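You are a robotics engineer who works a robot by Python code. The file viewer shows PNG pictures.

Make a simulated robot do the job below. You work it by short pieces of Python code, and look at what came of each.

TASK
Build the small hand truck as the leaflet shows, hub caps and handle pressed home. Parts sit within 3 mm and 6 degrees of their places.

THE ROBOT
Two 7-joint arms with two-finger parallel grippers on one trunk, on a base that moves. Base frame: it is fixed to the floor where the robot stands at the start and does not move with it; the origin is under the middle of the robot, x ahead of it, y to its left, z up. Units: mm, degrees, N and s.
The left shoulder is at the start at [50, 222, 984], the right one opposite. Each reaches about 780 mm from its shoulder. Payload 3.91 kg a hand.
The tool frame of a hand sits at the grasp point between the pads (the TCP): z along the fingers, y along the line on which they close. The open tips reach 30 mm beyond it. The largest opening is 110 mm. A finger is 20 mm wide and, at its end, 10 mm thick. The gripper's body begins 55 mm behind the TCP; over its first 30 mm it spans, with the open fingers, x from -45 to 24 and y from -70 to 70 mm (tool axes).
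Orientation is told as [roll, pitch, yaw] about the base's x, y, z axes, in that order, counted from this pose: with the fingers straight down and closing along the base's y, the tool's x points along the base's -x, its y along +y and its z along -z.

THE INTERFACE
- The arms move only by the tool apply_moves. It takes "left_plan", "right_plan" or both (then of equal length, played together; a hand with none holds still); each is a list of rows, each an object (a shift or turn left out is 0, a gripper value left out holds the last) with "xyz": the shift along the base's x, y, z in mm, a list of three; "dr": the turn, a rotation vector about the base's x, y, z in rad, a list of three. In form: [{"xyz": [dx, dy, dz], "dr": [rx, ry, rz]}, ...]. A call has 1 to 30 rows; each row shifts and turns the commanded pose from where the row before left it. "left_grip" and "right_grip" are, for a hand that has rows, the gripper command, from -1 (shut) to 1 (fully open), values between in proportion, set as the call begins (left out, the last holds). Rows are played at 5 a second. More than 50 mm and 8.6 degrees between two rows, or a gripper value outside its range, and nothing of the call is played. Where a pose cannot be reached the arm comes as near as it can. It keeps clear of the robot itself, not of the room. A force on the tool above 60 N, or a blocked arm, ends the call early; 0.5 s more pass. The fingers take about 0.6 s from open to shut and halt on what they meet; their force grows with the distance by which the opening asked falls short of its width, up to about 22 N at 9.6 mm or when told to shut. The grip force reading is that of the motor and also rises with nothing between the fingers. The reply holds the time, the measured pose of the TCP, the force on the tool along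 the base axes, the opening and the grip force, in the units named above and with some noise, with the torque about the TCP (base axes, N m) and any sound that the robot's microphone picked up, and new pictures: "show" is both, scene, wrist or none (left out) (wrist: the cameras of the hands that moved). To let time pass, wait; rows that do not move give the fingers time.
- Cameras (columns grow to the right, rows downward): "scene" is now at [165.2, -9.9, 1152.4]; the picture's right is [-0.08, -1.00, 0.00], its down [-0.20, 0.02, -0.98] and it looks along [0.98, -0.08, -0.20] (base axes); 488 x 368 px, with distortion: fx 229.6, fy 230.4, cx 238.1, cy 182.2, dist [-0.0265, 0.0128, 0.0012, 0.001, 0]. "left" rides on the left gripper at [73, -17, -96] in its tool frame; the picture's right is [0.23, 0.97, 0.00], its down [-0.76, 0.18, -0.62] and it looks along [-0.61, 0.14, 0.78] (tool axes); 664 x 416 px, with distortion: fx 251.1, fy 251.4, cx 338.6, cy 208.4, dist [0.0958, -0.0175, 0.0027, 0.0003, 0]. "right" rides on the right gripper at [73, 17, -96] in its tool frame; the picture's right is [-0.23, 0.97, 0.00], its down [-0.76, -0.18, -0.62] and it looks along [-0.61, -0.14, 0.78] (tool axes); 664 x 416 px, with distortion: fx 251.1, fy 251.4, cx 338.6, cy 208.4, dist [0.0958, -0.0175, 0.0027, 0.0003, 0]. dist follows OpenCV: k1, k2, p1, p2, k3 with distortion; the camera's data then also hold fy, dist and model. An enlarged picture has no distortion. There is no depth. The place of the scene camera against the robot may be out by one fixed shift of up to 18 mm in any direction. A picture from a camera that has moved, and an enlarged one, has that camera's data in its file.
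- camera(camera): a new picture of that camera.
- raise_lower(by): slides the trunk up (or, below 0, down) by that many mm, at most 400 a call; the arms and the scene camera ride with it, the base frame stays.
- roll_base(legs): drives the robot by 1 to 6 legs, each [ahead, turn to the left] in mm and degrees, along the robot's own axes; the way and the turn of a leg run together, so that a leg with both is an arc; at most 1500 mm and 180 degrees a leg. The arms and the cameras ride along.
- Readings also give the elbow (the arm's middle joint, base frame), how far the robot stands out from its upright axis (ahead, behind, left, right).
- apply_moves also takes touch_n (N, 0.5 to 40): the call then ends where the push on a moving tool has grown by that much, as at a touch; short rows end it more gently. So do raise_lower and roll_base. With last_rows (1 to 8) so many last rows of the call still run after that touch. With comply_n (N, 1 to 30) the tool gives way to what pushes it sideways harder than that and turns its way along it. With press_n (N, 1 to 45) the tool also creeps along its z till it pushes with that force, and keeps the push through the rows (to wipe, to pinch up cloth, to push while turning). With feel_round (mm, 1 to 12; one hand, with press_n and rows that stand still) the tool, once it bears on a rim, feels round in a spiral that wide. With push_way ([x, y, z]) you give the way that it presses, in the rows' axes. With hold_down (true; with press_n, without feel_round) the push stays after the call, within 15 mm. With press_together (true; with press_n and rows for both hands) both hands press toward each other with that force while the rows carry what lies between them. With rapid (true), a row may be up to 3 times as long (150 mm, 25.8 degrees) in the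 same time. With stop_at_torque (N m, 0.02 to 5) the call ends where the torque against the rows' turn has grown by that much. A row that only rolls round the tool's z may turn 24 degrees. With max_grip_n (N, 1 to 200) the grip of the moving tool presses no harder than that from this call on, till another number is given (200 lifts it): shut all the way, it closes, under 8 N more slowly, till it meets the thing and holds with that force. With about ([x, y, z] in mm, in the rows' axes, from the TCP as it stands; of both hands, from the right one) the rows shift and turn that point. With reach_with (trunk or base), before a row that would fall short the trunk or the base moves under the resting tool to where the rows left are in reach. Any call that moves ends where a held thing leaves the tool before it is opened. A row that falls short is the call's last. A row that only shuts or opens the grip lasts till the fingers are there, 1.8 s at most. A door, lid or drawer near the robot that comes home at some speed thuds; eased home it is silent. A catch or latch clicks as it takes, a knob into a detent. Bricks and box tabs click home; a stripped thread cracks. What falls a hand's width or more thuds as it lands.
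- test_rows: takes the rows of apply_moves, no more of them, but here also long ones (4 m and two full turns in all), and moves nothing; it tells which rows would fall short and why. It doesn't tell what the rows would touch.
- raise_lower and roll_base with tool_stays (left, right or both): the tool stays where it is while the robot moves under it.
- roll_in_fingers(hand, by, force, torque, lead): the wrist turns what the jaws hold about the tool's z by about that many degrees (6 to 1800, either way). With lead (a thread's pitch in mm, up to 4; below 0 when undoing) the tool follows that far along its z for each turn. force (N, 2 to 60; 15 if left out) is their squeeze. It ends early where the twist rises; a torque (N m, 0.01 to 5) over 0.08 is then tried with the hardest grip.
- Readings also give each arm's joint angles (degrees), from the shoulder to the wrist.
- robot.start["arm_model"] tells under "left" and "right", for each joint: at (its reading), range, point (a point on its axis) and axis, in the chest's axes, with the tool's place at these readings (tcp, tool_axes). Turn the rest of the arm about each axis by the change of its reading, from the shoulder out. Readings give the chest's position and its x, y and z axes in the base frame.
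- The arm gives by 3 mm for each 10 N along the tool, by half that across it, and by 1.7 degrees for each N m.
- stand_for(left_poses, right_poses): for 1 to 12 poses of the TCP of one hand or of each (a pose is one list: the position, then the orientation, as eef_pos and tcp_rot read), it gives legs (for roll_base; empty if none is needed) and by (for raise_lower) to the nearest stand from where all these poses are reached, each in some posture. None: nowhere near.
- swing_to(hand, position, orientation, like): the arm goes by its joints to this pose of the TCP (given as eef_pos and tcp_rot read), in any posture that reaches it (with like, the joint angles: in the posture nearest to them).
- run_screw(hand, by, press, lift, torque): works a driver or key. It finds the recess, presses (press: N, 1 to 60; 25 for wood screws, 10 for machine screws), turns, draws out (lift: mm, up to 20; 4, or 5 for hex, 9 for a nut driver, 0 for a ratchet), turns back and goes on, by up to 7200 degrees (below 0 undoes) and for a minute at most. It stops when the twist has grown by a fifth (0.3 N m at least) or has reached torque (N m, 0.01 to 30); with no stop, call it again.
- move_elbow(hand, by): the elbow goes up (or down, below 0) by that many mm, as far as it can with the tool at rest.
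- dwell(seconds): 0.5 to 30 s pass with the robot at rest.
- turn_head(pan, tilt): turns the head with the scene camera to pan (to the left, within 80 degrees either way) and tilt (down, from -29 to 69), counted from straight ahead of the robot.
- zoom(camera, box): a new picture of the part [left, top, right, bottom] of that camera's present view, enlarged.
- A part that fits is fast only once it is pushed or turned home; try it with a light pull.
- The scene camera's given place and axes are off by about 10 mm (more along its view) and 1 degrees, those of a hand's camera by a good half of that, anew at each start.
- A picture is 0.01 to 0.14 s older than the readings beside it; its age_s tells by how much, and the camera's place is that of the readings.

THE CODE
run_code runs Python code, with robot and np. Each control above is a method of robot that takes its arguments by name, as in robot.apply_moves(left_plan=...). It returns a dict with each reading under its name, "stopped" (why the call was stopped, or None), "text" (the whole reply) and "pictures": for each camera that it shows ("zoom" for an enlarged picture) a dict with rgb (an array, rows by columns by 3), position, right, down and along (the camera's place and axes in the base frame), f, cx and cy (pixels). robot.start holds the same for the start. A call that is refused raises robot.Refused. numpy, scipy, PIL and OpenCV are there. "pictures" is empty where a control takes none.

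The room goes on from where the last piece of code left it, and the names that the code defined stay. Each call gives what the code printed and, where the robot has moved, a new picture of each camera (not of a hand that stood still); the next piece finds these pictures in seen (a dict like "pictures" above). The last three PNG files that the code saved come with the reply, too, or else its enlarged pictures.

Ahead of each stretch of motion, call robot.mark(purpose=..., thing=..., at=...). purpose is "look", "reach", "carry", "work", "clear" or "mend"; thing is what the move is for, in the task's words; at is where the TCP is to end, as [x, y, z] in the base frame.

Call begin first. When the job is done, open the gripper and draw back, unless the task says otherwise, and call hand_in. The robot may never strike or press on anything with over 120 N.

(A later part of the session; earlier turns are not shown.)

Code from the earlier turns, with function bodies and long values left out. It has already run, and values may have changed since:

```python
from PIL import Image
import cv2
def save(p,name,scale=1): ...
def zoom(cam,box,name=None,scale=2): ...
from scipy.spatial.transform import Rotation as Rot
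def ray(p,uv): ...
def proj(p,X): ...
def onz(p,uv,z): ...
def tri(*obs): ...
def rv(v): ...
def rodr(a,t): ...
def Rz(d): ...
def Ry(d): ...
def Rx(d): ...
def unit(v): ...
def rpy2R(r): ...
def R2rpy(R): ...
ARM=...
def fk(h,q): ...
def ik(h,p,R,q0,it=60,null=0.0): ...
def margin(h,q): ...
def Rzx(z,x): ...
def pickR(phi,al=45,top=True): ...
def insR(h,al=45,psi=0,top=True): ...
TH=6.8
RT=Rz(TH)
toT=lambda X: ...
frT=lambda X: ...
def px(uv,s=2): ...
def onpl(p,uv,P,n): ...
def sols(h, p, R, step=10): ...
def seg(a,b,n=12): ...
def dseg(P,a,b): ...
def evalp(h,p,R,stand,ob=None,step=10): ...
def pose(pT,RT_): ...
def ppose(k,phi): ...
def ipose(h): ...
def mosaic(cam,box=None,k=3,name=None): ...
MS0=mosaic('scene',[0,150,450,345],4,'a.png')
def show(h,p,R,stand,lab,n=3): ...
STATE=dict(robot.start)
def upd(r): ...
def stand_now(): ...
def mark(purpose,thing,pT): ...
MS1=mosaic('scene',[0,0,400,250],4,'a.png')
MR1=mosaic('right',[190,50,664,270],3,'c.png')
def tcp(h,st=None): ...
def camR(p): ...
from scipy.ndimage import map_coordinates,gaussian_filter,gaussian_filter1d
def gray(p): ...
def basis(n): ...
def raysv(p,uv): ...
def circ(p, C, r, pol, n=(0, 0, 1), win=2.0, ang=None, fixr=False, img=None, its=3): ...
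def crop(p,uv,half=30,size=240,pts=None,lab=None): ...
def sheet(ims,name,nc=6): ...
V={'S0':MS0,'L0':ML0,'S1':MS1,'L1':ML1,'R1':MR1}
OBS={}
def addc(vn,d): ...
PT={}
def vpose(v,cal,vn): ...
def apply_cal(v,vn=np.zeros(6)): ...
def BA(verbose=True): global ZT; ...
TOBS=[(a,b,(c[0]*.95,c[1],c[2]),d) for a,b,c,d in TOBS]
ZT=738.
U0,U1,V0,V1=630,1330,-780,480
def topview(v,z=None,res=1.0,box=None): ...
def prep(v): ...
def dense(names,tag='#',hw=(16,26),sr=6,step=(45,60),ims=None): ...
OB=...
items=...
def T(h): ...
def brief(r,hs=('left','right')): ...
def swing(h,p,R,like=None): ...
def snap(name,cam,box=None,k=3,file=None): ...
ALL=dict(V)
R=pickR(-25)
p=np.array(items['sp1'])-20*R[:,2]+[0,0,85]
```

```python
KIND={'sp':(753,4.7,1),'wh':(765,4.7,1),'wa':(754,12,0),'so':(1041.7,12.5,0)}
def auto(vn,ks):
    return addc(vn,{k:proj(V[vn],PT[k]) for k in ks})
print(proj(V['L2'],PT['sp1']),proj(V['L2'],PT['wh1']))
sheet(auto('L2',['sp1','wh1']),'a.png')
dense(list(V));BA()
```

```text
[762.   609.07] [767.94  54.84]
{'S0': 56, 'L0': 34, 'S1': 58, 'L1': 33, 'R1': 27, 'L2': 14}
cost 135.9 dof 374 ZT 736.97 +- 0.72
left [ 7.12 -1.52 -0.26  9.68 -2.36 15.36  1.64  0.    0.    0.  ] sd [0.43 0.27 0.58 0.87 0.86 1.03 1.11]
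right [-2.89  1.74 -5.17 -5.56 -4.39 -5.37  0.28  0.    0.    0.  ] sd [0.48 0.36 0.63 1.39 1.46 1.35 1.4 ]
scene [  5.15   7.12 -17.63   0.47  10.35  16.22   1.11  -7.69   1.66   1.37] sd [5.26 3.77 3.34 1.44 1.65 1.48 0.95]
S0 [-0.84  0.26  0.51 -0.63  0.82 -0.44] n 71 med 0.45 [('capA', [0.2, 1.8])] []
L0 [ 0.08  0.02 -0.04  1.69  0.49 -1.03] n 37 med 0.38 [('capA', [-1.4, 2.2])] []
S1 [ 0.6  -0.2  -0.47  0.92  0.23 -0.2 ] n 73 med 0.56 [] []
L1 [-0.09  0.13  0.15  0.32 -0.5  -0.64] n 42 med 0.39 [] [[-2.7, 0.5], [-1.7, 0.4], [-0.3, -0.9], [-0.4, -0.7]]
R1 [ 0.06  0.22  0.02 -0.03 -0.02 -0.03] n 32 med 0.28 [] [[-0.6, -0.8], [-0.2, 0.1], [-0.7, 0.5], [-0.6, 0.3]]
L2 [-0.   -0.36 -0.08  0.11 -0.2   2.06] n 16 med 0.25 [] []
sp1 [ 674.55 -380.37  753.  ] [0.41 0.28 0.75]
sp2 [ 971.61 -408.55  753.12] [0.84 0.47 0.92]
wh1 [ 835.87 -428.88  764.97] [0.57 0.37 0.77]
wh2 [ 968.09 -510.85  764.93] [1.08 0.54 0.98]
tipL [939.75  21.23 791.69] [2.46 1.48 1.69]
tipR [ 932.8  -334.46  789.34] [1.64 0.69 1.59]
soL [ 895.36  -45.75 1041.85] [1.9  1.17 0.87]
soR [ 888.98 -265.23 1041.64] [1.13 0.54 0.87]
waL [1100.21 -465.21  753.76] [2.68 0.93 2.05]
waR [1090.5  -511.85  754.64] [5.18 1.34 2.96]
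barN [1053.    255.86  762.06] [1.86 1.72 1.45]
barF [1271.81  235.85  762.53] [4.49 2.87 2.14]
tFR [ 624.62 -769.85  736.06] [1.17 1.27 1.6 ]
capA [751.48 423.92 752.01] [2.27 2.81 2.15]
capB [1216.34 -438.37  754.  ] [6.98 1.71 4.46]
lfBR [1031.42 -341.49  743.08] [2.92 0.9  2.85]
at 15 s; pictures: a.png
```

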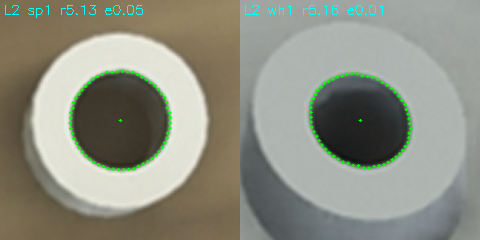

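```python
from scipy.interpolate import CubicSpline,PchipInterpolator
from scipy.spatial.transform import Slerp,RotationSpline
def rotv(R): return Rot.from_matrix(R).as_rotvec()
def poses(W,mm=42,deg=7.8,n=None,ease=True):
    # W: list of (p,R), the first is the start; smooth path through them
    P=np.array([w[0] for w in W],float);Q=Rot.from_matrix([w[1] for w in W])
    L=[max(np.linalg.norm(P[i+1]-P[i])/mm,np.degrees((Q[i+1]*Q[i].inv()).magnitude())/deg,1e-3) for i in range(len(W)-1)]
    t=np.r_[0,np.cumsum(L)];fp=PchipInterpolator(t,P);fr=Slerp(t,Q)
    tt=np.linspace(0,t[-1],400);pp=fp(tt);qq=fr(tt)
    c=np.r_[0,np.cumsum(np.maximum(np.linalg.norm(np.diff(pp,axis=0),axis=1)/mm,np.degrees((qq[1:]*qq[:-1].inv()).magnitude())/deg)+1e-9)]
    if n is None: n=max(1,int(np.ceil(c[-1]+(1 if ease and c[-1]>.5 else 0))))
    w=np.ones(n)
    if ease and n>2: w[0]=w[-1]=.5
    ts=np.clip(np.interp(np.r_[0,np.cumsum(w)]/w.sum()*c[-1],c,tt),0,t[-1])
    return list(zip(fp(ts),fr(ts).as_matrix()))
def torows(Ps): return [{'xyz':[float(x) for x in RT@(b[0]-a[0])],'dr':[float(x) for x in RT@rotv(b[1]@a[1].T)]} for a,b in zip(Ps[:-1],Ps[1:])]
CMD={}
def cur(h): return CMD[h] if h in CMD else T(h)
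def gw(w): return float(np.clip(w/55-1,-1,1))
def go(left=None,right=None,lw=None,rw=None,mm=42,deg=7.8,n=None,test=False,hold=0,quiet=False,**kw):
    W={h:[cur(h)]+[(np.array(p,float),R) for p,R in w] for h,w in (('left',left),('right',right)) if w is not None}
    N=n or max(len(poses(w,mm,deg))-1 for w in W.values())
    Ps={h:poses(w,mm,deg,N) for h,w in W.items()}
    rows={h:torows(Ps[h])+[{'xyz':[0,0,0]}]*hold for h in Ps};N+=hold
    if test:
        if N>30: rows={h:torows(poses(w,mm,deg,30)) for h,w in W.items()}
        print(N,'rows:',robot.test_rows(**{h+'_plan':rows[h] for h in rows})['text']);return Ps
    for i in range(0,N,30):
        a={h+'_plan':rows[h][i:i+30] for h in rows}
        if lw is not None: a['left_grip']=gw(lw)
        if rw is not None: a['right_grip']=gw(rw)
        r=upd(robot.apply_moves(**a,**kw))
        if r['stopped']: break
    for h in W:
        if r['stopped'] or 'press_n' in kw or 'comply_n' in kw: CMD.pop(h,None)
        else: CMD[h]=W[h][-1]
    if not quiet or r['stopped']:
        brief(r,list(W))
        for h in W: print('   err',T(h)[0]-W[h][-1][0],np.degrees(rotv(T(h)[1]@W[h][-1][1].T)))
    return r
def grip(lw=None,rw=None,**kw):
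    a={}
    if lw is not None: a.update(left_plan=[{'xyz':[0,0,0]}],left_grip=gw(lw))
    if rw is not None: a.update(right_plan=[{'xyz':[0,0,0]}],right_grip=gw(rw))
    r=upd(robot.apply_moves(**a,**kw));brief(r,[h for h,w in (('left',lw),('right',rw)) if w is not None]);return r
R=pickR(-25);G=toT(PT['sp1']);G[2]=ZT+2+14.14;p=G-20*R[:,2]
mark('reach','spacer',p)
r=go(left=[(p,R)],lw=38,mm=22)
if not r['stopped'] and np.linalg.norm(r['left_force'])<4 and np.linalg.norm(T('left')[0]-p)<2:
    r=grip(lw=0);print(r['text'])
snap('L3','left',[240,100,440,230],3,'a.png');
```

```text
t 16.8 stopped: None chest [ 267.92 -365.39 1084.3 ]
  left [ 661.44 -375.96  767.8 ] F [-0.02 -0.2   1.4 ] M [-0.08 -0.02  0.02] w 38.2 g 0.0 q [  53.   28.  -93.  120.    8.  -76. -103.] E [548. -32. 919.]
  + left joints allow a turn about the tool's z of [130.0, -170.0]
   err [-0.29 -1.57  0.55] [ 0.09 -0.15  0.54]
t 17.4 stopped: None chest [ 267.82 -365.38 1084.2 ]
  left [ 661.39 -376.36  768.9 ] F [-1.13 -0.17  3.4 ] M [-0.02  0.03 -0.02] w 16.9 g 21.8 q [  53.   28.  -93.  120.    8.  -76. -103.] E [548. -32. 919.]
  + left_mean force [-0.55, 0.71, 2.71]
  + right_mean force [-0.2, -0.22, -0.37]
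  + left joints allow a turn about the tool's z of [130.0, -170.0]
time: 17.4
left_eef_pos: [701.3, -295.4, 768.9]
left_tcp_rot: [-0.1, 45.1, 162.1]
left_force: [-1.1, -0.3, 3.4]
left_mean force: [-0.55, 0.71, 2.71]
left_torque: [-0.02, 0.03, -0.02]
left_grip_width: 16.9
left_gripper_force: 21.8
left_joint angles: [53.0, 28.3, -93.1, 119.9, 7.7, -75.9, -102.8]
left_elbow: [547.5, 32.6, 918.6]
right_eef_pos: [600.6, -508.0, 1202.4]
right_tcp_rot: [0.1, -0.1, 3.9]
right_force: [0.3, -0.6, 0.3]
right_mean force: [-0.2, -0.22, -0.37]
right_torque: [0.0, 0.0, 0.01]
right_grip_width: 110.2
right_gripper_force: 0.0
right_joint angles: [-9.2, 138.1, 54.3, 106.1, -31.8, 102.7, -128.1]
right_elbow: [433.9, -733.1, 1312.0]
left joints allow a turn about the tool's z of: [130.0, -170.0]
trunk travel left (down, up): [-327.0, 156.0]
robot x, y, heading: [309.1, -331.9, 4.2]
stands out: [425.0, 293.0, 402.0, 482.0]
chest position: [309.2, -331.1, 1084.2]
chest axes: [[0.9975, 0.0702, 0.0003], [-0.0702, 0.9975, -0.0001], [-0.0003, 0.0, 1.0]]
head pan, tilt: [15.0, 48.1]
at 17 s; pictures: scene, left, a.png
```

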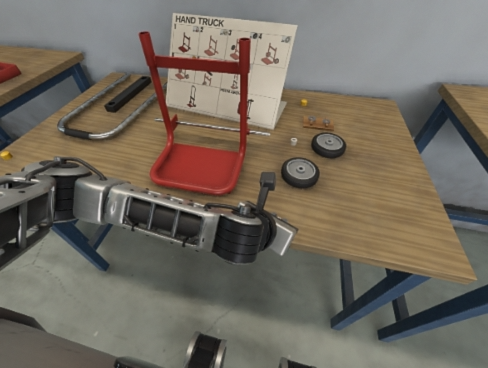

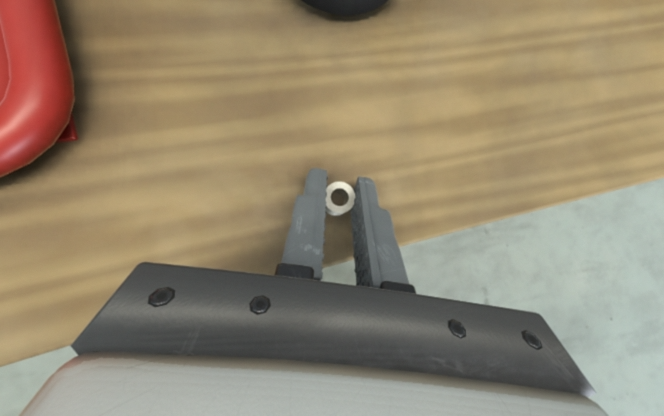

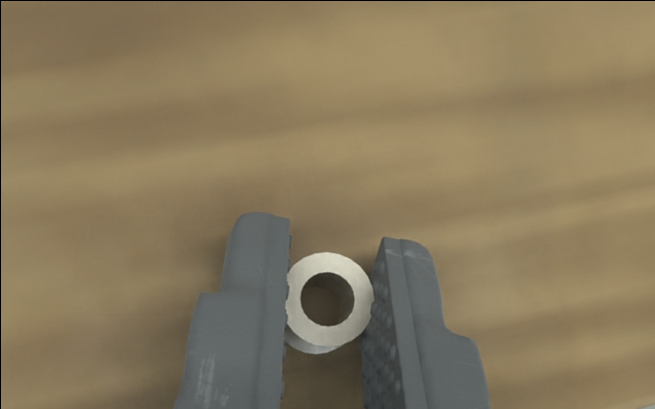

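```python
R=pickR(-25)
pm,Rm=tcp('left',V['L2']['st']);pm=toT(pm);Rm=RT.T@Rm
ps=np.array(items['sp1'])-20*R[:,2]+[0,0,85]
CMD['left']=(CMD['left'][0]+ps-pm,R@Rm.T@R)
print(T('left')[0]-CMD['left'][0],np.degrees(rotv(T('left')[1]@CMD['left'][1].T)))
_sw=swing
def swing(h,p,R,like=None):
    r=_sw(h,p,R,like)
    if r['stopped']: CMD.pop(h,None)
    else: CMD[h]=(np.array(p,float),R)
    print('   err',T(h)[0]-p,np.degrees(rotv(T(h)[1]@R.T)));return r
m=ALL['L3'];tp,tR=tcp('left')
for r0,pol in ((5.1,1),(9,-1)):
    C,rr,e,E=circ(m,onz(m,(328,299),753),r0,pol);print(toT(C),rr,e,tR.T@(C-tp))
def fkT(h):
    p,R,_,_=fk(h,STATE[h+'_joint angles']);A=np.array(STATE['chest axes']).T
    return toT(A@p+STATE['chest position']),RT.T@A@R
print(fkT('left')[0],T('left')[0])
YF=-1.3
def insF(h,al=45,psi=0): return Rz(YF)@insR(h,al,psi)
def at(G,R,g=(0,0,20)): return (np.array(G,float)-R@np.array(g,float),R)
def mid(Ra,Rb,s): return rv(s*rotv(Rb@Ra.T))@Ra
RI=insF('left',45,15);print(np.degrees(rotv(RI@R.T)))
W=[at([676,-372,810],R),at([715,-140,880],mid(R,RI,.5)),at([705,95,835],RI)]
Ps=go(left=W,test=True)
def simq(h,Ps,stand=None,q=None,every=2):
    stand=stand or stand_now();C=np.array([stand[0],stand[1],stand[3]]);B=Rz(stand[2]);q=np.array(STATE[h+'_joint angles'] if q is None else q)
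    for i,(p,R) in enumerate(Ps):
        q,e=ik(h,B.T@(p-C),B.T@R,q);J=fk(h,q)[2]@B.T+C
        cl=min(dseg(OB,J[1],J[3])-65,dseg(OB,J[3],J[5])-55,dseg(OB,J[5],p)-50)
        if i%every==0 or i==len(Ps)-1: print(i,p.round(),q.round(),'e%.0f m%.0f c%.0f'%(e,margin(h,q),cl),J[3].round())
    return q
simq('left',Ps)
```

```text
[ 0.6  -0.59  1.51] [ 0.02 -0.12  0.07]
[ 674.02 -382.93  753.  ] 5.211483717033327 0.007163020233391659 [-1.22  0.73 21.3 ]
[ 674.03 -382.94  753.  ] 9.077881910933964 0.04520945064764881 [-1.21  0.74 21.31]
[ 660.02 -376.63  767.72] [ 661.39 -376.36  768.9 ]
[-63.21  77.09  75.64]
19 rows: every row is in reach
Traceback (most recent call last):
  File "code21", line 34, in <module>
    simq('left',Ps)
    ~~~~^^^^^^^^^^^
  File "code21", line 29, in simq
    for i,(p,R) in enumerate(Ps):
          ^^^^^
ValueError: too many values to unpack (expected 2)
at 17 s; pictures: scene
```

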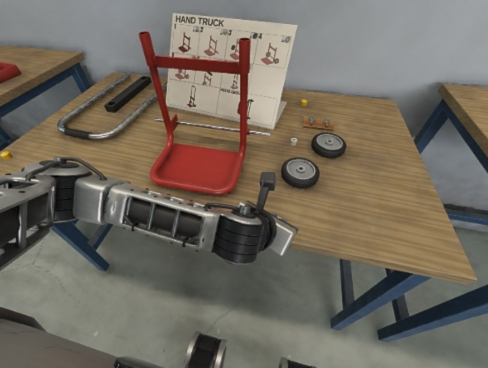

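```python
simq('left',Ps['left'],every=4)
mark('carry','spacer',W[-1][0])
r=go(left=W)
print(fkT('left')[0]-CMD['left'][0])
R=pickR(-10)
show('right',*at([972,-409,850],R),(503,-385,-4.5,1084),'sp2 up');show('right',*at([972,-409,753],R),(503,-385,-4.5,1084),'sp2')
show('right',*at([933,-350,790],insF('right',45,0)),(503,-385,-4.5,1084),'ins')
```

```text
0 [ 661. -376.  767.] [  53.   28.  -93.  120.    8.  -76. -103.] e0 m24 c204 [550. -32. 921.]
4 [ 673. -329.  855.] [  60.   38.  -78.  131.   32.  -80. -100.] e0 m13 c175 [549.  14. 963.]
8 [ 702. -202.  892.] [  59.   64.  -62.  127.   68.  -67. -102.] e0 m17 c148 [ 470.  108. 1016.]
12 [708. -80. 895.] [  54.   80.  -56.  110.  102.  -62. -114.] e0 m34 c140 [ 401.  142. 1055.]
16 [706.  36. 875.] [  50.   84.  -57.   84.  127.  -72. -122.] e0 m37 c156 [ 386.  146. 1060.]
19 [702. 109. 849.] [  49.   78.  -59.   59.  134.  -85. -123.] e0 m30 c198 [ 409.  138. 1039.]
t 21.6 stopped: None chest [ 268.01 -365.5  1084.2 ]
  left [701.39 106.9  850.2 ] F [-0.14  0.52 -0.9 ] M [ 0.01 -0.    0.  ] w 16.9 g 22.3 q [  46.   78.  -56.   60.  134.  -85. -122.] E [ 406.  139. 1038.]
  + left joints allow a turn about the tool's z of [50.0, -300.0]
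   err [-0.27 -2.32  1.54] [ 0.16 -0.08  0.04]
[-1.68 -2.17 -0.19]
right sp2 up
     sw110 m29 c77 [  97.    6. -113.  108. -133.   83.  117.] [ 830. -648. 1114.]
     sw100 m26 c77 [  90.    9. -106.  108. -138.   89.  111.] [ 829. -661. 1078.]
     sw120 m26 c77 [ 104.    3. -120.  108. -128.   77.  123.] [ 826. -630. 1149.]
     sw110 m29 c77 [  97.    6. -113.  108.   47.  -83.  -63.] [ 830. -648. 1114.]
     sw100 m26 c77 [  90.    9. -106.  108.   42.  -89.  -69.] [ 829. -661. 1078.]
     sw120 m26 c77 [ 104.    3. -120.  108.   52.  -77.  -57.] [ 826. -630. 1149.]
right sp2
     sw110 m20 c77 [  86.    2. -122.   99. -144.   78.  123.] [ 832. -628. 1054.]
     sw120 m18 c77 [  92.   -2. -129.   99. -139.   74.  129.] [ 834. -607. 1083.]
     sw100 m15 c77 [  80.    6. -115.   99. -149.   83.  116.] [ 825. -645. 1022.]
     sw100 m29 c77 [  80.    6. -115.   99.   31.  -83.  -64.] [ 825. -645. 1022.]
     sw90 m29 c77 [  73.    9. -108.   99.   25.  -86.  -70.] [ 814. -658.  990.]
     sw80 m26 c77 [  65.   10. -100.   99.   19.  -89.  -78.] [ 800. -665.  957.]
right ins
     sw100 m37 c117 [  82.   24. -108.   92.  -66.   31.  135.] [ 802. -736. 1041.]
     sw50 m33 c75 [  45.   19.  -57.   92. -104.   67.  139.] [ 739. -710.  890.]
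     sw90 m32 c117 [ 75.  26. -97.  92. -76.  38. 140.] [ 792. -742. 1009.]
     sw80 m49 c117 [ 67.  26. -87.  92.  95. -45. -39.] [ 780. -743.  977.]
     sw90 m49 c117 [ 75.  26. -97.  92. 104. -38. -40.] [ 792. -742. 1009.]
     sw70 m48 c117 [ 59.  25. -77.  92.  88. -52. -38.] [ 767. -737.  946.]
at 22 s; pictures: scene, left
```

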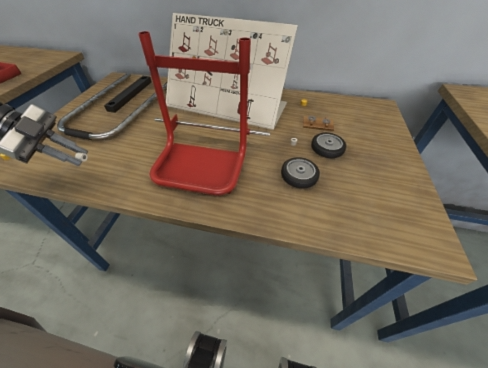

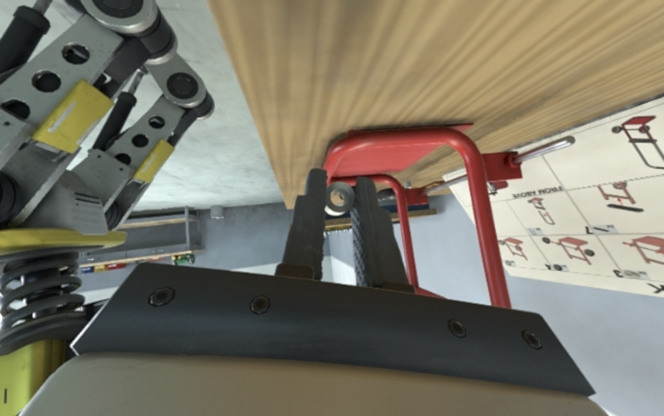

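```python
_snap=snap
def snap(name,cam,box=None,k=3,file=None):
    m=_snap(name,cam,box,k,file);m['cmd']=dict(CMD);m['fk']={h:fkT(h) for h in ARM};return m
snap('L4','left',[200,0,664,300],3,'a.png')
snap('S2','scene',[0,100,122,192],4,'b.png')
def rel(pose,sa,sb):
    Ba,Bb=Rz(sa[2]),Rz(sb[2]);Ca=np.array([sa[0],sa[1],sa[3]]);Cb=np.array([sb[0],sb[1],sb[3]])
    return Bb@Ba.T@(pose[0]-Ca)+Cb,Bb@Ba.T@pose[1]
ST=(500,-380,-4,1084)
p,R=rel(at([972,-409,850],pickR(-5)),ST,stand_now())
mark('reach','second spacer',at([972,-409,850],pickR(-5))[0])
r=swing('right',p,R,[80,13,-100,108,38,-90,-78])
V['R2']=snap('R2','right',[60,0,620,260],3,'c.png')
```

```text
Traceback (most recent call last):
  File "code23", line 13, in <module>
    r=swing('right',p,R,[80,13,-100,108,38,-90,-78])
  File "code21", line 9, in swing
    r=_sw(h,p,R,like)
  File "code18", line 13, in swing
    r=upd(robot.swing_to(hand=h,position=[float(x) for x in frT(p)],orientation=[float(x) for x in R2rpy(RT@R)],**kw));brief(r,[h]);return r
          ~~~~~~~~~~~~~~^^^^^^^^^^^^^^^^^^^^^^^^^^^^^^^^^^^^^^^^^^^^^^^^^^^^^^^^^^^^^^^^^^^^^^^^^^^^^^^^^^^^^^^^^^^^^
Refused: it found no way there; nothing moved
at 22 s; pictures: scene, a.png, b.png
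```

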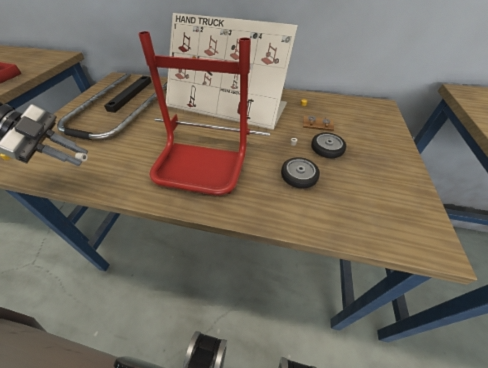

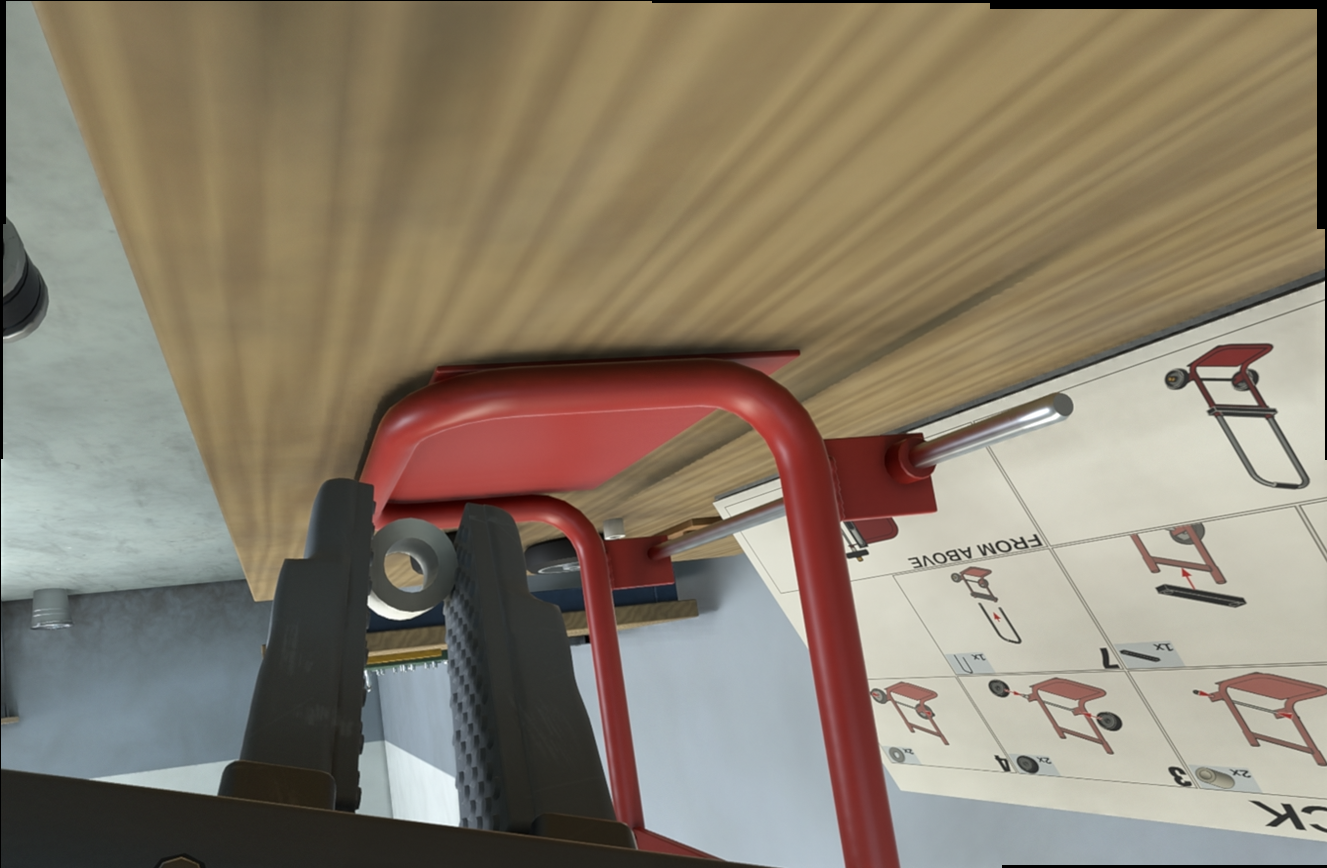

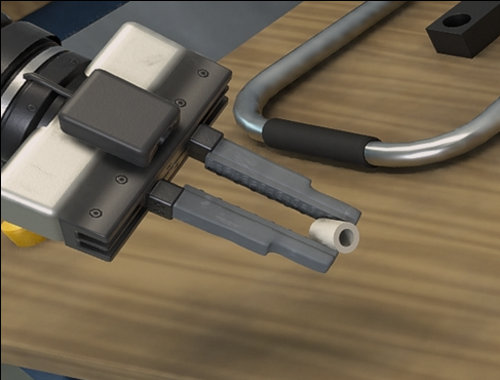

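```python
def simswing(h,q1,q0=None,stand=None,pr=False):
    stand=stand or stand_now();C=np.array([stand[0],stand[1],stand[3]]);B=Rz(stand[2]);q0=np.array(STATE[h+'_joint angles'] if q0 is None else q0)
    P=np.array([B@fk(h,q0+(q1-q0)*s)[0]+C for s in np.linspace(0,1,15)])
    if pr: print(P.round())
    return round(max(dseg(x[None],P[0],P[-1]) for x in P)),P[:,2].min().round()
for x in sorted(evalp('right',p,R,stand_now()),key=lambda x:(x[4][5]>0,x[1])): print('sw%d m%.0f c%.0f'%x[1:4],x[4].round(),simswing('right',x[4]))
p0,R0_=T('right')
for sg in (1,-1):
    W=[((p0+p)/2+[40,-30,0],Rz(sg*90)@R0_),(p,R)]
    Ps=go(right=W,test=True);simq('right',Ps['right'],every=4)
```

```text
sw-10 m2 c6 [  13.  -21.  -33.  110.  -34.  -91. -158.] (336, np.float64(836.0))
sw0 m9 c2 [  18.  -14.  -38.  110.  -28.  -95. -151.] (338, np.float64(844.0))
sw10 m15 c6 [  23.   -8.  -42.  110.  -21.  -99. -144.] (338, np.float64(849.0))
sw20 m14 c16 [  29.   -2.  -48.  110.  -14. -101. -136.] (336, np.float64(855.0))
sw30 m12 c32 [  35.    3.  -54.  110.   -7. -103. -127.] (333, np.float64(860.0))
sw40 m12 c54 [  42.    7.  -60.  110.    0. -103. -119.] (329, np.float64(864.0))
sw50 m12 c82 [  49.   11.  -67.  110.    8. -103. -110.] (324, np.float64(864.0))
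sw60 m14 c113 [  57.   13.  -75.  110.   15. -101. -102.] (316, np.float64(864.0))
sw70 m17 c149 [ 65.  15. -83. 110.  22. -98. -94.] (307, np.float64(864.0))
sw80 m20 c186 [ 74.  15. -91. 110.  28. -95. -86.] (295, np.float64(864.0))
sw90 m25 c194 [ 82.  15. -99. 110.  34. -90. -79.] (282, np.float64(864.0))
sw100 m30 c194 [  90.   13. -107.  110.   40.  -85.  -72.] (266, np.float64(864.0))
sw110 m33 c194 [  98.   10. -114.  110.   44.  -80.  -66.] (249, np.float64(864.0))
sw120 m26 c194 [ 105.    6. -121.  110.   48.  -74.  -60.] (232, np.float64(864.0))
sw130 m20 c194 [ 112.    2. -127.  110.   52.  -67.  -55.] (217, np.float64(864.0))
sw140 m14 c194 [ 118.   -3. -133.  110.   55.  -61.  -49.] (202, np.float64(864.0))
sw150 m8 c194 [ 123.   -9. -139.  110.   58.  -54.  -44.] (198, np.float64(864.0))
sw160 m4 c194 [ 129.  -16. -143.  110.   60.  -47.  -38.] (222, np.float64(864.0))
sw-10 m2 c6 [ 13. -21. -33. 110. 146.  91.  22.] (352, np.float64(828.0))
sw0 m9 c2 [ 18. -14. -38. 110. 152.  95.  29.] (349, np.float64(837.0))
sw10 m5 c6 [ 23.  -8. -42. 110. 159.  99.  36.] (347, np.float64(847.0))
sw70 m6 c149 [  65.   15.  -83.  110. -158.   98.   86.] (328, np.float64(825.0))
sw80 m12 c186 [  74.   15.  -91.  110. -152.   95.   94.] (314, np.float64(836.0))
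sw90 m18 c194 [  82.   15.  -99.  110. -146.   90.  101.] (300, np.float64(848.0))
sw100 m24 c194 [  90.   13. -107.  110. -140.   85.  108.] (287, np.float64(859.0))
sw110 m28 c194 [  98.   10. -114.  110. -136.   80.  114.] (274, np.float64(864.0))
sw120 m26 c194 [ 105.    6. -121.  110. -132.   74.  120.] (259, np.float64(864.0))
sw130 m20 c194 [ 112.    2. -127.  110. -128.   67.  125.] (248, np.float64(864.0))
sw140 m14 c194 [ 118.   -3. -133.  110. -125.   61.  131.] (238, np.float64(864.0))
sw150 m8 c194 [ 123.   -9. -139.  110. -122.   54.  136.] (228, np.float64(861.0))
sw160 m4 c194 [ 129.  -16. -143.  110. -120.   47.  142.] (217, np.float64(856.0))
26 rows: right hand would fall short: row 9, 10, 11, 12, 13, 14, 15, 16, 17, 18, 19, 20, 21, 22, 23, 24, 25, 26 (row 9: joint 1, 7 at its end (1 is at the shoulder); short by 4.0 mm and 2.0 degrees; another posture of the arm reaches the last pose; with reach_with the robot looks for a place from which the rows are in reach)
0 [ 536. -576. 1202.] [  -9.  138.   54.  106.  -32.  103. -128.] e0 m9 c447 [ 347. -779. 1312.]
4 [ 585. -561. 1152.] [ -22.  139.   58.  107.  -40.   95. -152.] e0 m8 c388 [ 398. -777. 1299.]
8 [ 633. -539. 1095.] [ -50.  139.   80.  106.  -57.   98. -172.] e1 m0 c328 [ 482. -780. 1234.]
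12 [ 668. -512. 1040.] [ -66.  143.   96.  104.  -71.  101. -172.] e99 m0 c281 [ 526. -765. 1187.]
16 [ 693. -481.  986.] [ -66.  147.   84.  106.  -84.   92. -172.] e176 m0 c242 [ 540. -746. 1188.]
20 [ 713. -443.  934.] [ -62.  147.   64.  112.  -98.   76. -172.] e259 m0 c201 [ 535. -747. 1196.]
24 [ 725. -400.  883.] [ -60.  147.   46.  121. -123.   66. -172.] e319 m0 c162 [ 531. -750. 1201.]
26 [ 726. -382.  864.] [ -66.  147.   44.  124. -137.   76. -172.] e344 m0 c151 [ 542. -751. 1176.]
26 rows: right hand would fall short: row 20, 21, 22, 23, 24, 25, 26 (row 20: joint 1, 2 at its end (1 is at the shoulder); short by 19.0 mm and 8.0 degrees; another posture of the arm reaches the last pose; with reach_with the robot looks for a place from which the rows are in reach)
0 [ 536. -576. 1202.] [  -9.  138.   54.  106.  -32.  103. -128.] e0 m9 c447 [ 347. -779. 1312.]
4 [ 586. -560. 1151.] [ -13.  145.   46.  107.  -34.   90. -106.] e0 m2 c388 [ 371. -753. 1326.]
8 [ 634. -538. 1094.] [-28. 147.  51. 106. -42.  83. -72.] e0 m0 c328 [ 433. -745. 1306.]
12 [ 669. -512. 1039.] [-48. 147.  65. 103. -57.  83. -33.] e1 m0 c281 [ 500. -746. 1251.]
16 [ 693. -481.  985.] [-53. 147.  62. 110. -71.  64.   3.] e0 m0 c241 [ 513. -747. 1234.]
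20 [ 713. -443.  933.] [ -66.  147.   68.  117. -104.   62.   53.] e23 m0 c200 [ 541. -747. 1183.]
24 [ 725. -400.  883.] [ -66.  147.   62.  119. -130.   71.  106.] e148 m0 c162 [ 542. -748. 1181.]
26 [ 726. -382.  864.] [ -66.  147.   61.  120. -135.   79.  124.] e207 m0 c151 [ 542. -748. 1181.]
at 22 s; pictures: scene
```

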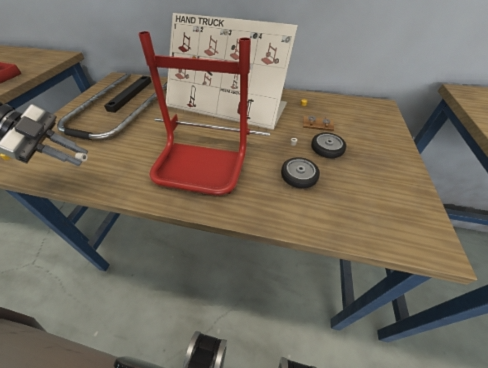

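```python
from scipy.optimize import minimize
q0=np.array(STATE['right_joint angles']);q1=[x for x in evalp('right',p,R,stand_now()) if x[1]==100 and x[4][5]<0][0][4]
def plen(qm):
    P=np.array([fk('right',a+(b-a)*s)[0] for a,b in ((q0,qm),(qm,q1)) for s in np.linspace(0,1,8)])
    return np.linalg.norm(np.diff(P,axis=0),axis=1).sum()+3*(np.linalg.norm(qm-q0)+np.linalg.norm(qm-q1))
o=minimize(plen,(q0+q1)/2,bounds=[(a+15,b-15) for a,b in ARM['right']['rng']]);qm=o.x;print(qm)
print(simswing('right',qm,pr=True),simswing('right',q1,qm,pr=True))
```

```text
[ 38.02  79.7  -49.45 129.    19.11  18.14 -98.93]
[[ 537. -575. 1202.]
 [ 542. -582. 1191.]
 [ 547. -587. 1182.]
 [ 554. -591. 1174.]
 [ 562. -594. 1167.]
 [ 571. -596. 1161.]
 [ 581. -597. 1156.]
 [ 593. -598. 1149.]
 [ 605. -598. 1142.]
 [ 618. -597. 1132.]
 [ 631. -593. 1119.]
 [ 643. -585. 1103.]
 [ 653. -573. 1085.]
 [ 661. -556. 1063.]
 [ 664. -534. 1038.]]
[[ 664. -534. 1038.]
 [ 686. -525. 1025.]
 [ 705. -512. 1011.]
 [ 721. -495.  995.]
 [ 732. -476.  978.]
 [ 740. -455.  960.]
 [ 745. -435.  943.]
 [ 745. -415.  925.]
 [ 744. -397.  909.]
 [ 740. -384.  894.]
 [ 736. -374.  880.]
 [ 732. -370.  870.]
 [ 729. -370.  863.]
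 [ 727. -374.  861.]
 [ 727. -382.  864.]]
(47, np.float64(1038.0)) (46, np.float64(861.0))
at 22 s; pictures: none, as the robot has not moved
```

```python
pl=robot.camera(camera='left')['pictures']['left']
for k in ('position','right','down','along'): pl[k]=ALL['L4'][k]
for nm,uv,v in (('pelvis',(127,238),-340),('hip',(108,215),-330),('kneeL',(178,38),-215),('kneeR',(215,105),-440),('thighL',(130,112),-215),('thighL2',(150,70),-215)):
    print(nm,toT(onpl(pl,uv,frT([0,v,0]),RT[:,1]))-[268,0,0])
s=stand_now();pm,Rm,_,_=fk('right',qm)
mark('reach','second spacer',at([972,-409,850],pickR(-5))[0])
r=swing('right',Rz(s[2])@pm+[s[0],s[1],s[3]],Rz(s[2])@Rm,qm)
r=swing('right',p,R,q1)
V['R2']=snap('R2','right',[60,0,620,260],3,'c.png')
```

```text
pelvis [  77.85 -340.    816.74]
hip [  54.65 -330.    769.71]
kneeL [ 242.33 -215.    498.21]
kneeR [ 225.11 -440.    492.52]
thighL [ 163.98 -215.    625.12]
thighL2 [ 196.63 -215.    554.64]
t 25.2 stopped: None chest [ 268.02 -365.41 1084.4 ]
  right [ 663.52 -533.32 1037.9 ] F [ 0.71  0.02 -0.3 ] M [0.01 0.04 0.  ] w 110.2 g 0.1 q [  38.   79.  -50.  129.   20.   18. -100.] E [ 348. -880. 1040.]
   err [-0.19  0.86 -0.56] [ 0.1  -0.23 -0.05]
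t 28.2 stopped: None chest [ 268.61 -364.67 1083.2 ]
  right [ 726.64 -382.33  864.6 ] F [0.31 0.06 0.7 ] M [-0.05  0.01 -0.01] w 110.2 g 0.1 q [  89.   13. -106.  110.   39.  -86.  -73.] E [ 598. -652. 1071.]
   err [ 0.18 -0.25  0.26] [-0.15 -0.09 -0.14]
at 28 s; pictures: scene, right, c.png
```

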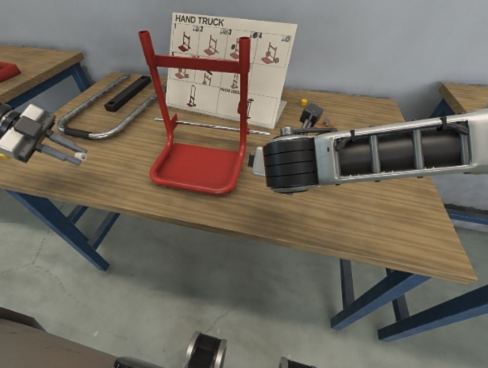

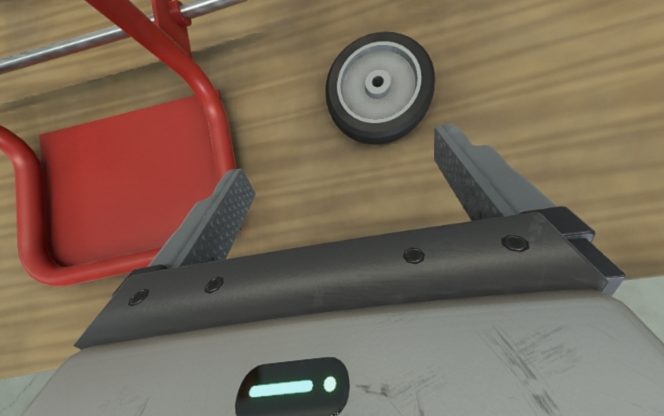

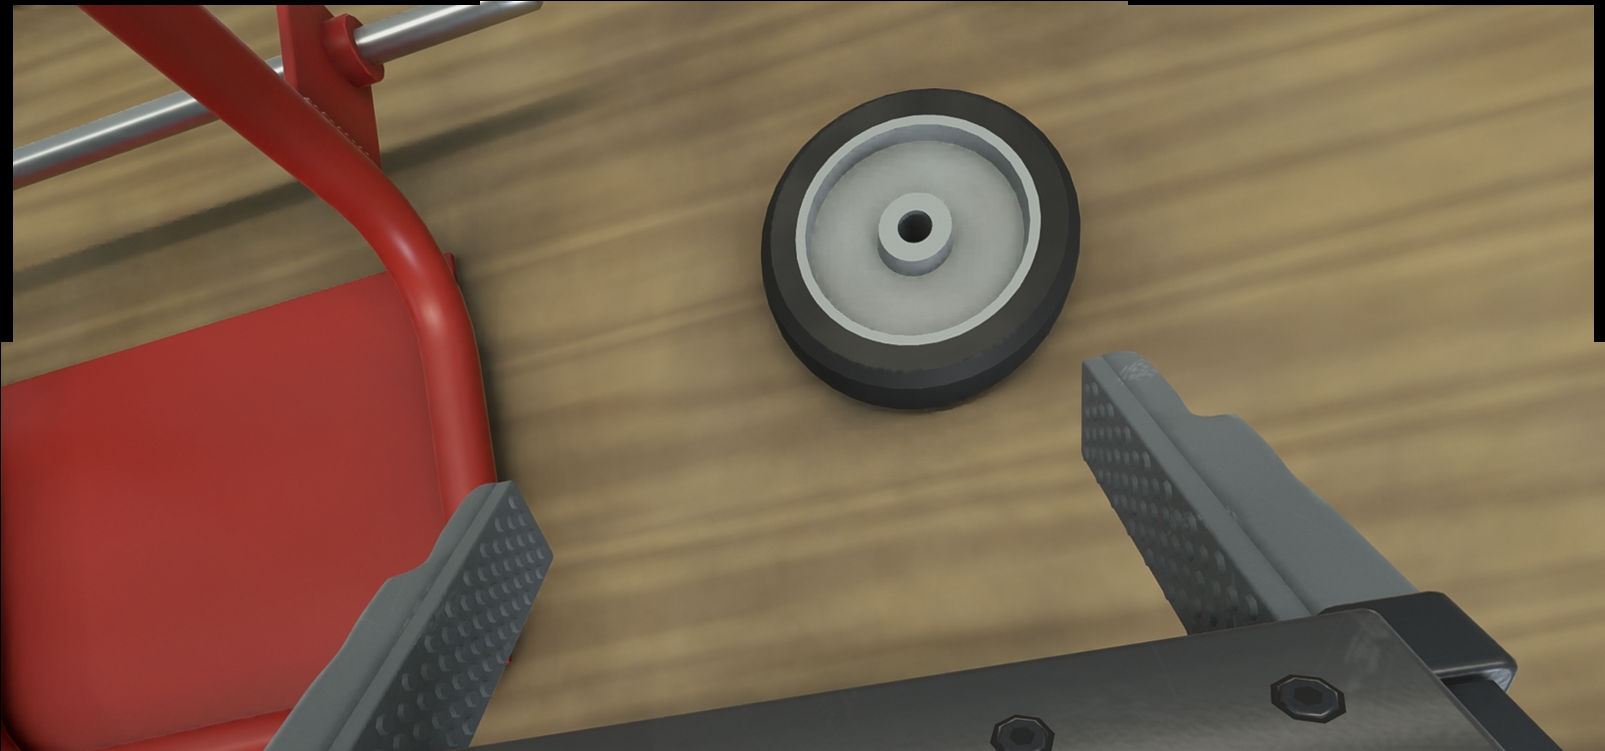

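```python
leg=toT(onz(MR1,(375,44),0));print(leg,toT(onz(MR1,(357,48),0)))
for uv in [(1670,553),(1000,646)]: print(toT(onpl(MS0,uv,frT(leg),(RT@Rz(-1.3))[:,0])))
print(toT(onz(MS1,(1100,962),737)))
z=zoom('left',[0,0,330,260],'a.png',1.5)
for k in ('position','right','down','along'): z[k]=ALL['L4'][k]
im=z['rgb'].copy()
for v in (-230,-290,-440,-500):
    du=-(232+(v+365)*.025)+(v+770)*.023
    P=[[625+du,v,737],[625+du,v,712],[leg[0]+du,v,712],[leg[0]+du,v,672]]
    cv2.polylines(im,[proj(z,[frT(x) for x in P]).astype(np.int32)],False,(255,0,0) if v>-300 else (0,0,255),1)
Image.fromarray(im).resize((im.shape[1]*2,im.shape[0]*2)).save('a.png')
```

```text
[ 658.29 -714.32    0.  ] [ 655.86 -742.78    0.  ]
[ 658.41 -708.8   667.93]
[ 670.9  -158.73  677.76]
[ 637.7 -372.7  737. ]
at 28 s; pictures: a.png
```

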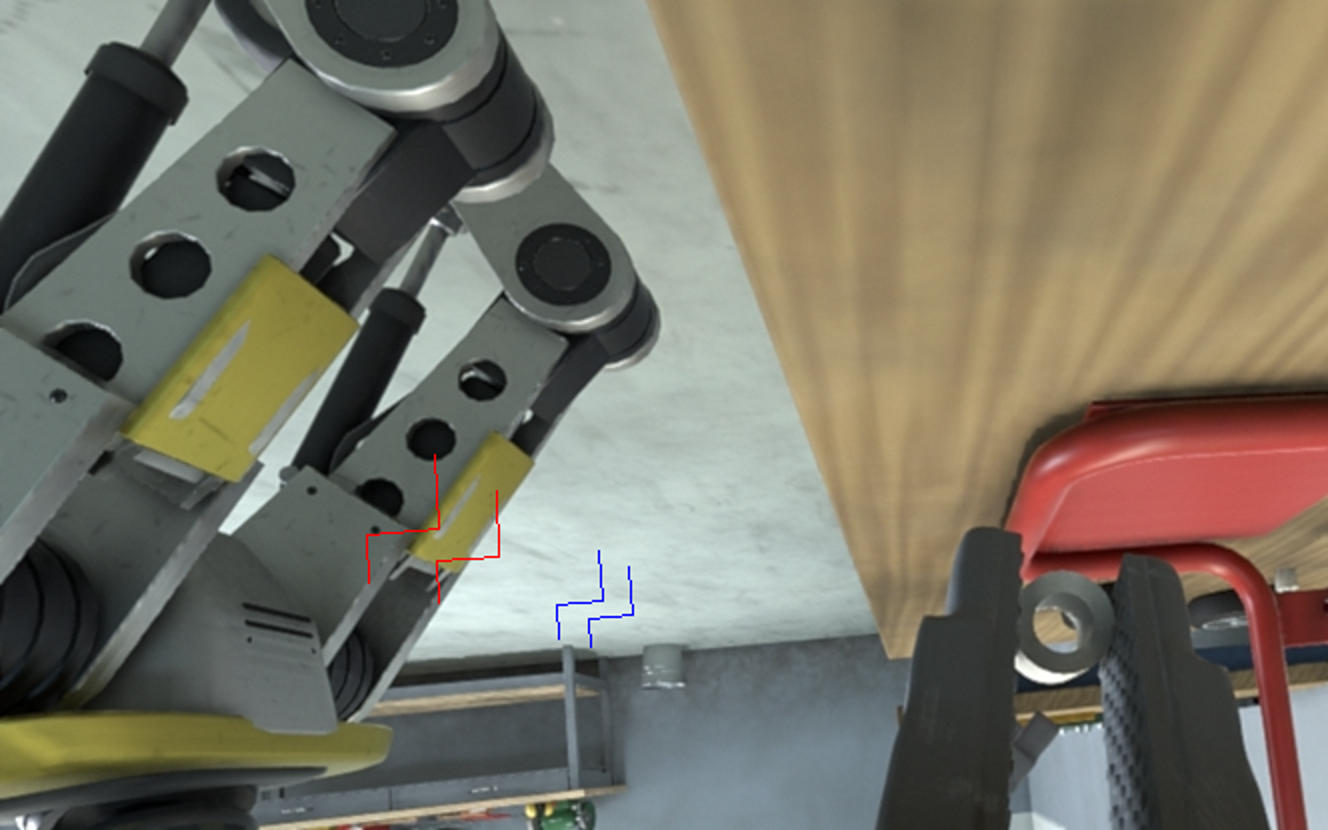

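```python
def drive(legs,**kw):
    s0=stand_now();off={h:(CMD[h][0]-T(h)[0]) for h in CMD}
    r=upd(robot.roll_base(legs=[[float(a),float(b)] for a,b in legs],**kw));brief(r)
    s1=stand_now()
    for h in list(CMD):
        if kw.get('tool_stays') in (h,'both'): CMD.pop(h);continue
        CMD[h]=rel(CMD[h],s0,s1);print(h,'err',T(h)[0]-CMD[h][0],np.degrees(rotv(T(h)[1]@CMD[h][1].T)))
    print(s1);return r
def stand_now():
    c=toT(STATE['chest position']);a=np.array(STATE['chest axes'])[0]
    return (float(c[0]),float(c[1]),float(np.degrees(np.arctan2(a[1],a[0]))-TH),float(c[2]))
mark('reach','second spacer',at([975,-409,850],pickR(-5))[0])
r=drive([[240,-1.3]])
V['R3']=snap('R3','right',[60,0,620,260],3,'a.png')
snap('L5','left',[200,60,500,290],3,'b.png')
V['S3']=snap('S3','scene',[0,0,488,300],4,'c.png')
```

```text
t 34.4 stopped: stopped in leg 1: the robot was blocked (the scanner: something stands in the base's way); the commanded pose is now the measured one chest [ 499.29 -378.58 1083.5 ]
  left [944.21  84.19 848.2 ] F [0.23 0.27 0.3 ] M [-0.02  0.   -0.01] w 16.9 g 21.6 q [  46.   78.  -56.   60.  134.  -85. -122.] E [ 651.  123. 1038.]
  right [ 956.45 -406.91  863.5 ] F [-0.51 -0.04  0.2 ] M [ 0.    0.02 -0.01] w 110.2 g 0.0 q [  89.   13. -106.  110.   39.  -86.  -73.] E [ 824. -670. 1073.]
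  + stops so far 1
  + stopped in leg 1 the robot was blocked (the scanner: something stands in the base's way); the commanded pose is now the measured one
left err [ 0.75 -0.7  -0.76] [-0.19 -0.21  0.01]
right err [-0.15 -0.06 -1.14] [-0.16 -0.19  0.02]
(499.28677652289434, -378.58065823464534, -4.13473645681176, 1083.5)
at 34 s; pictures: scene, right, left, a.png, b.png, c.png
```

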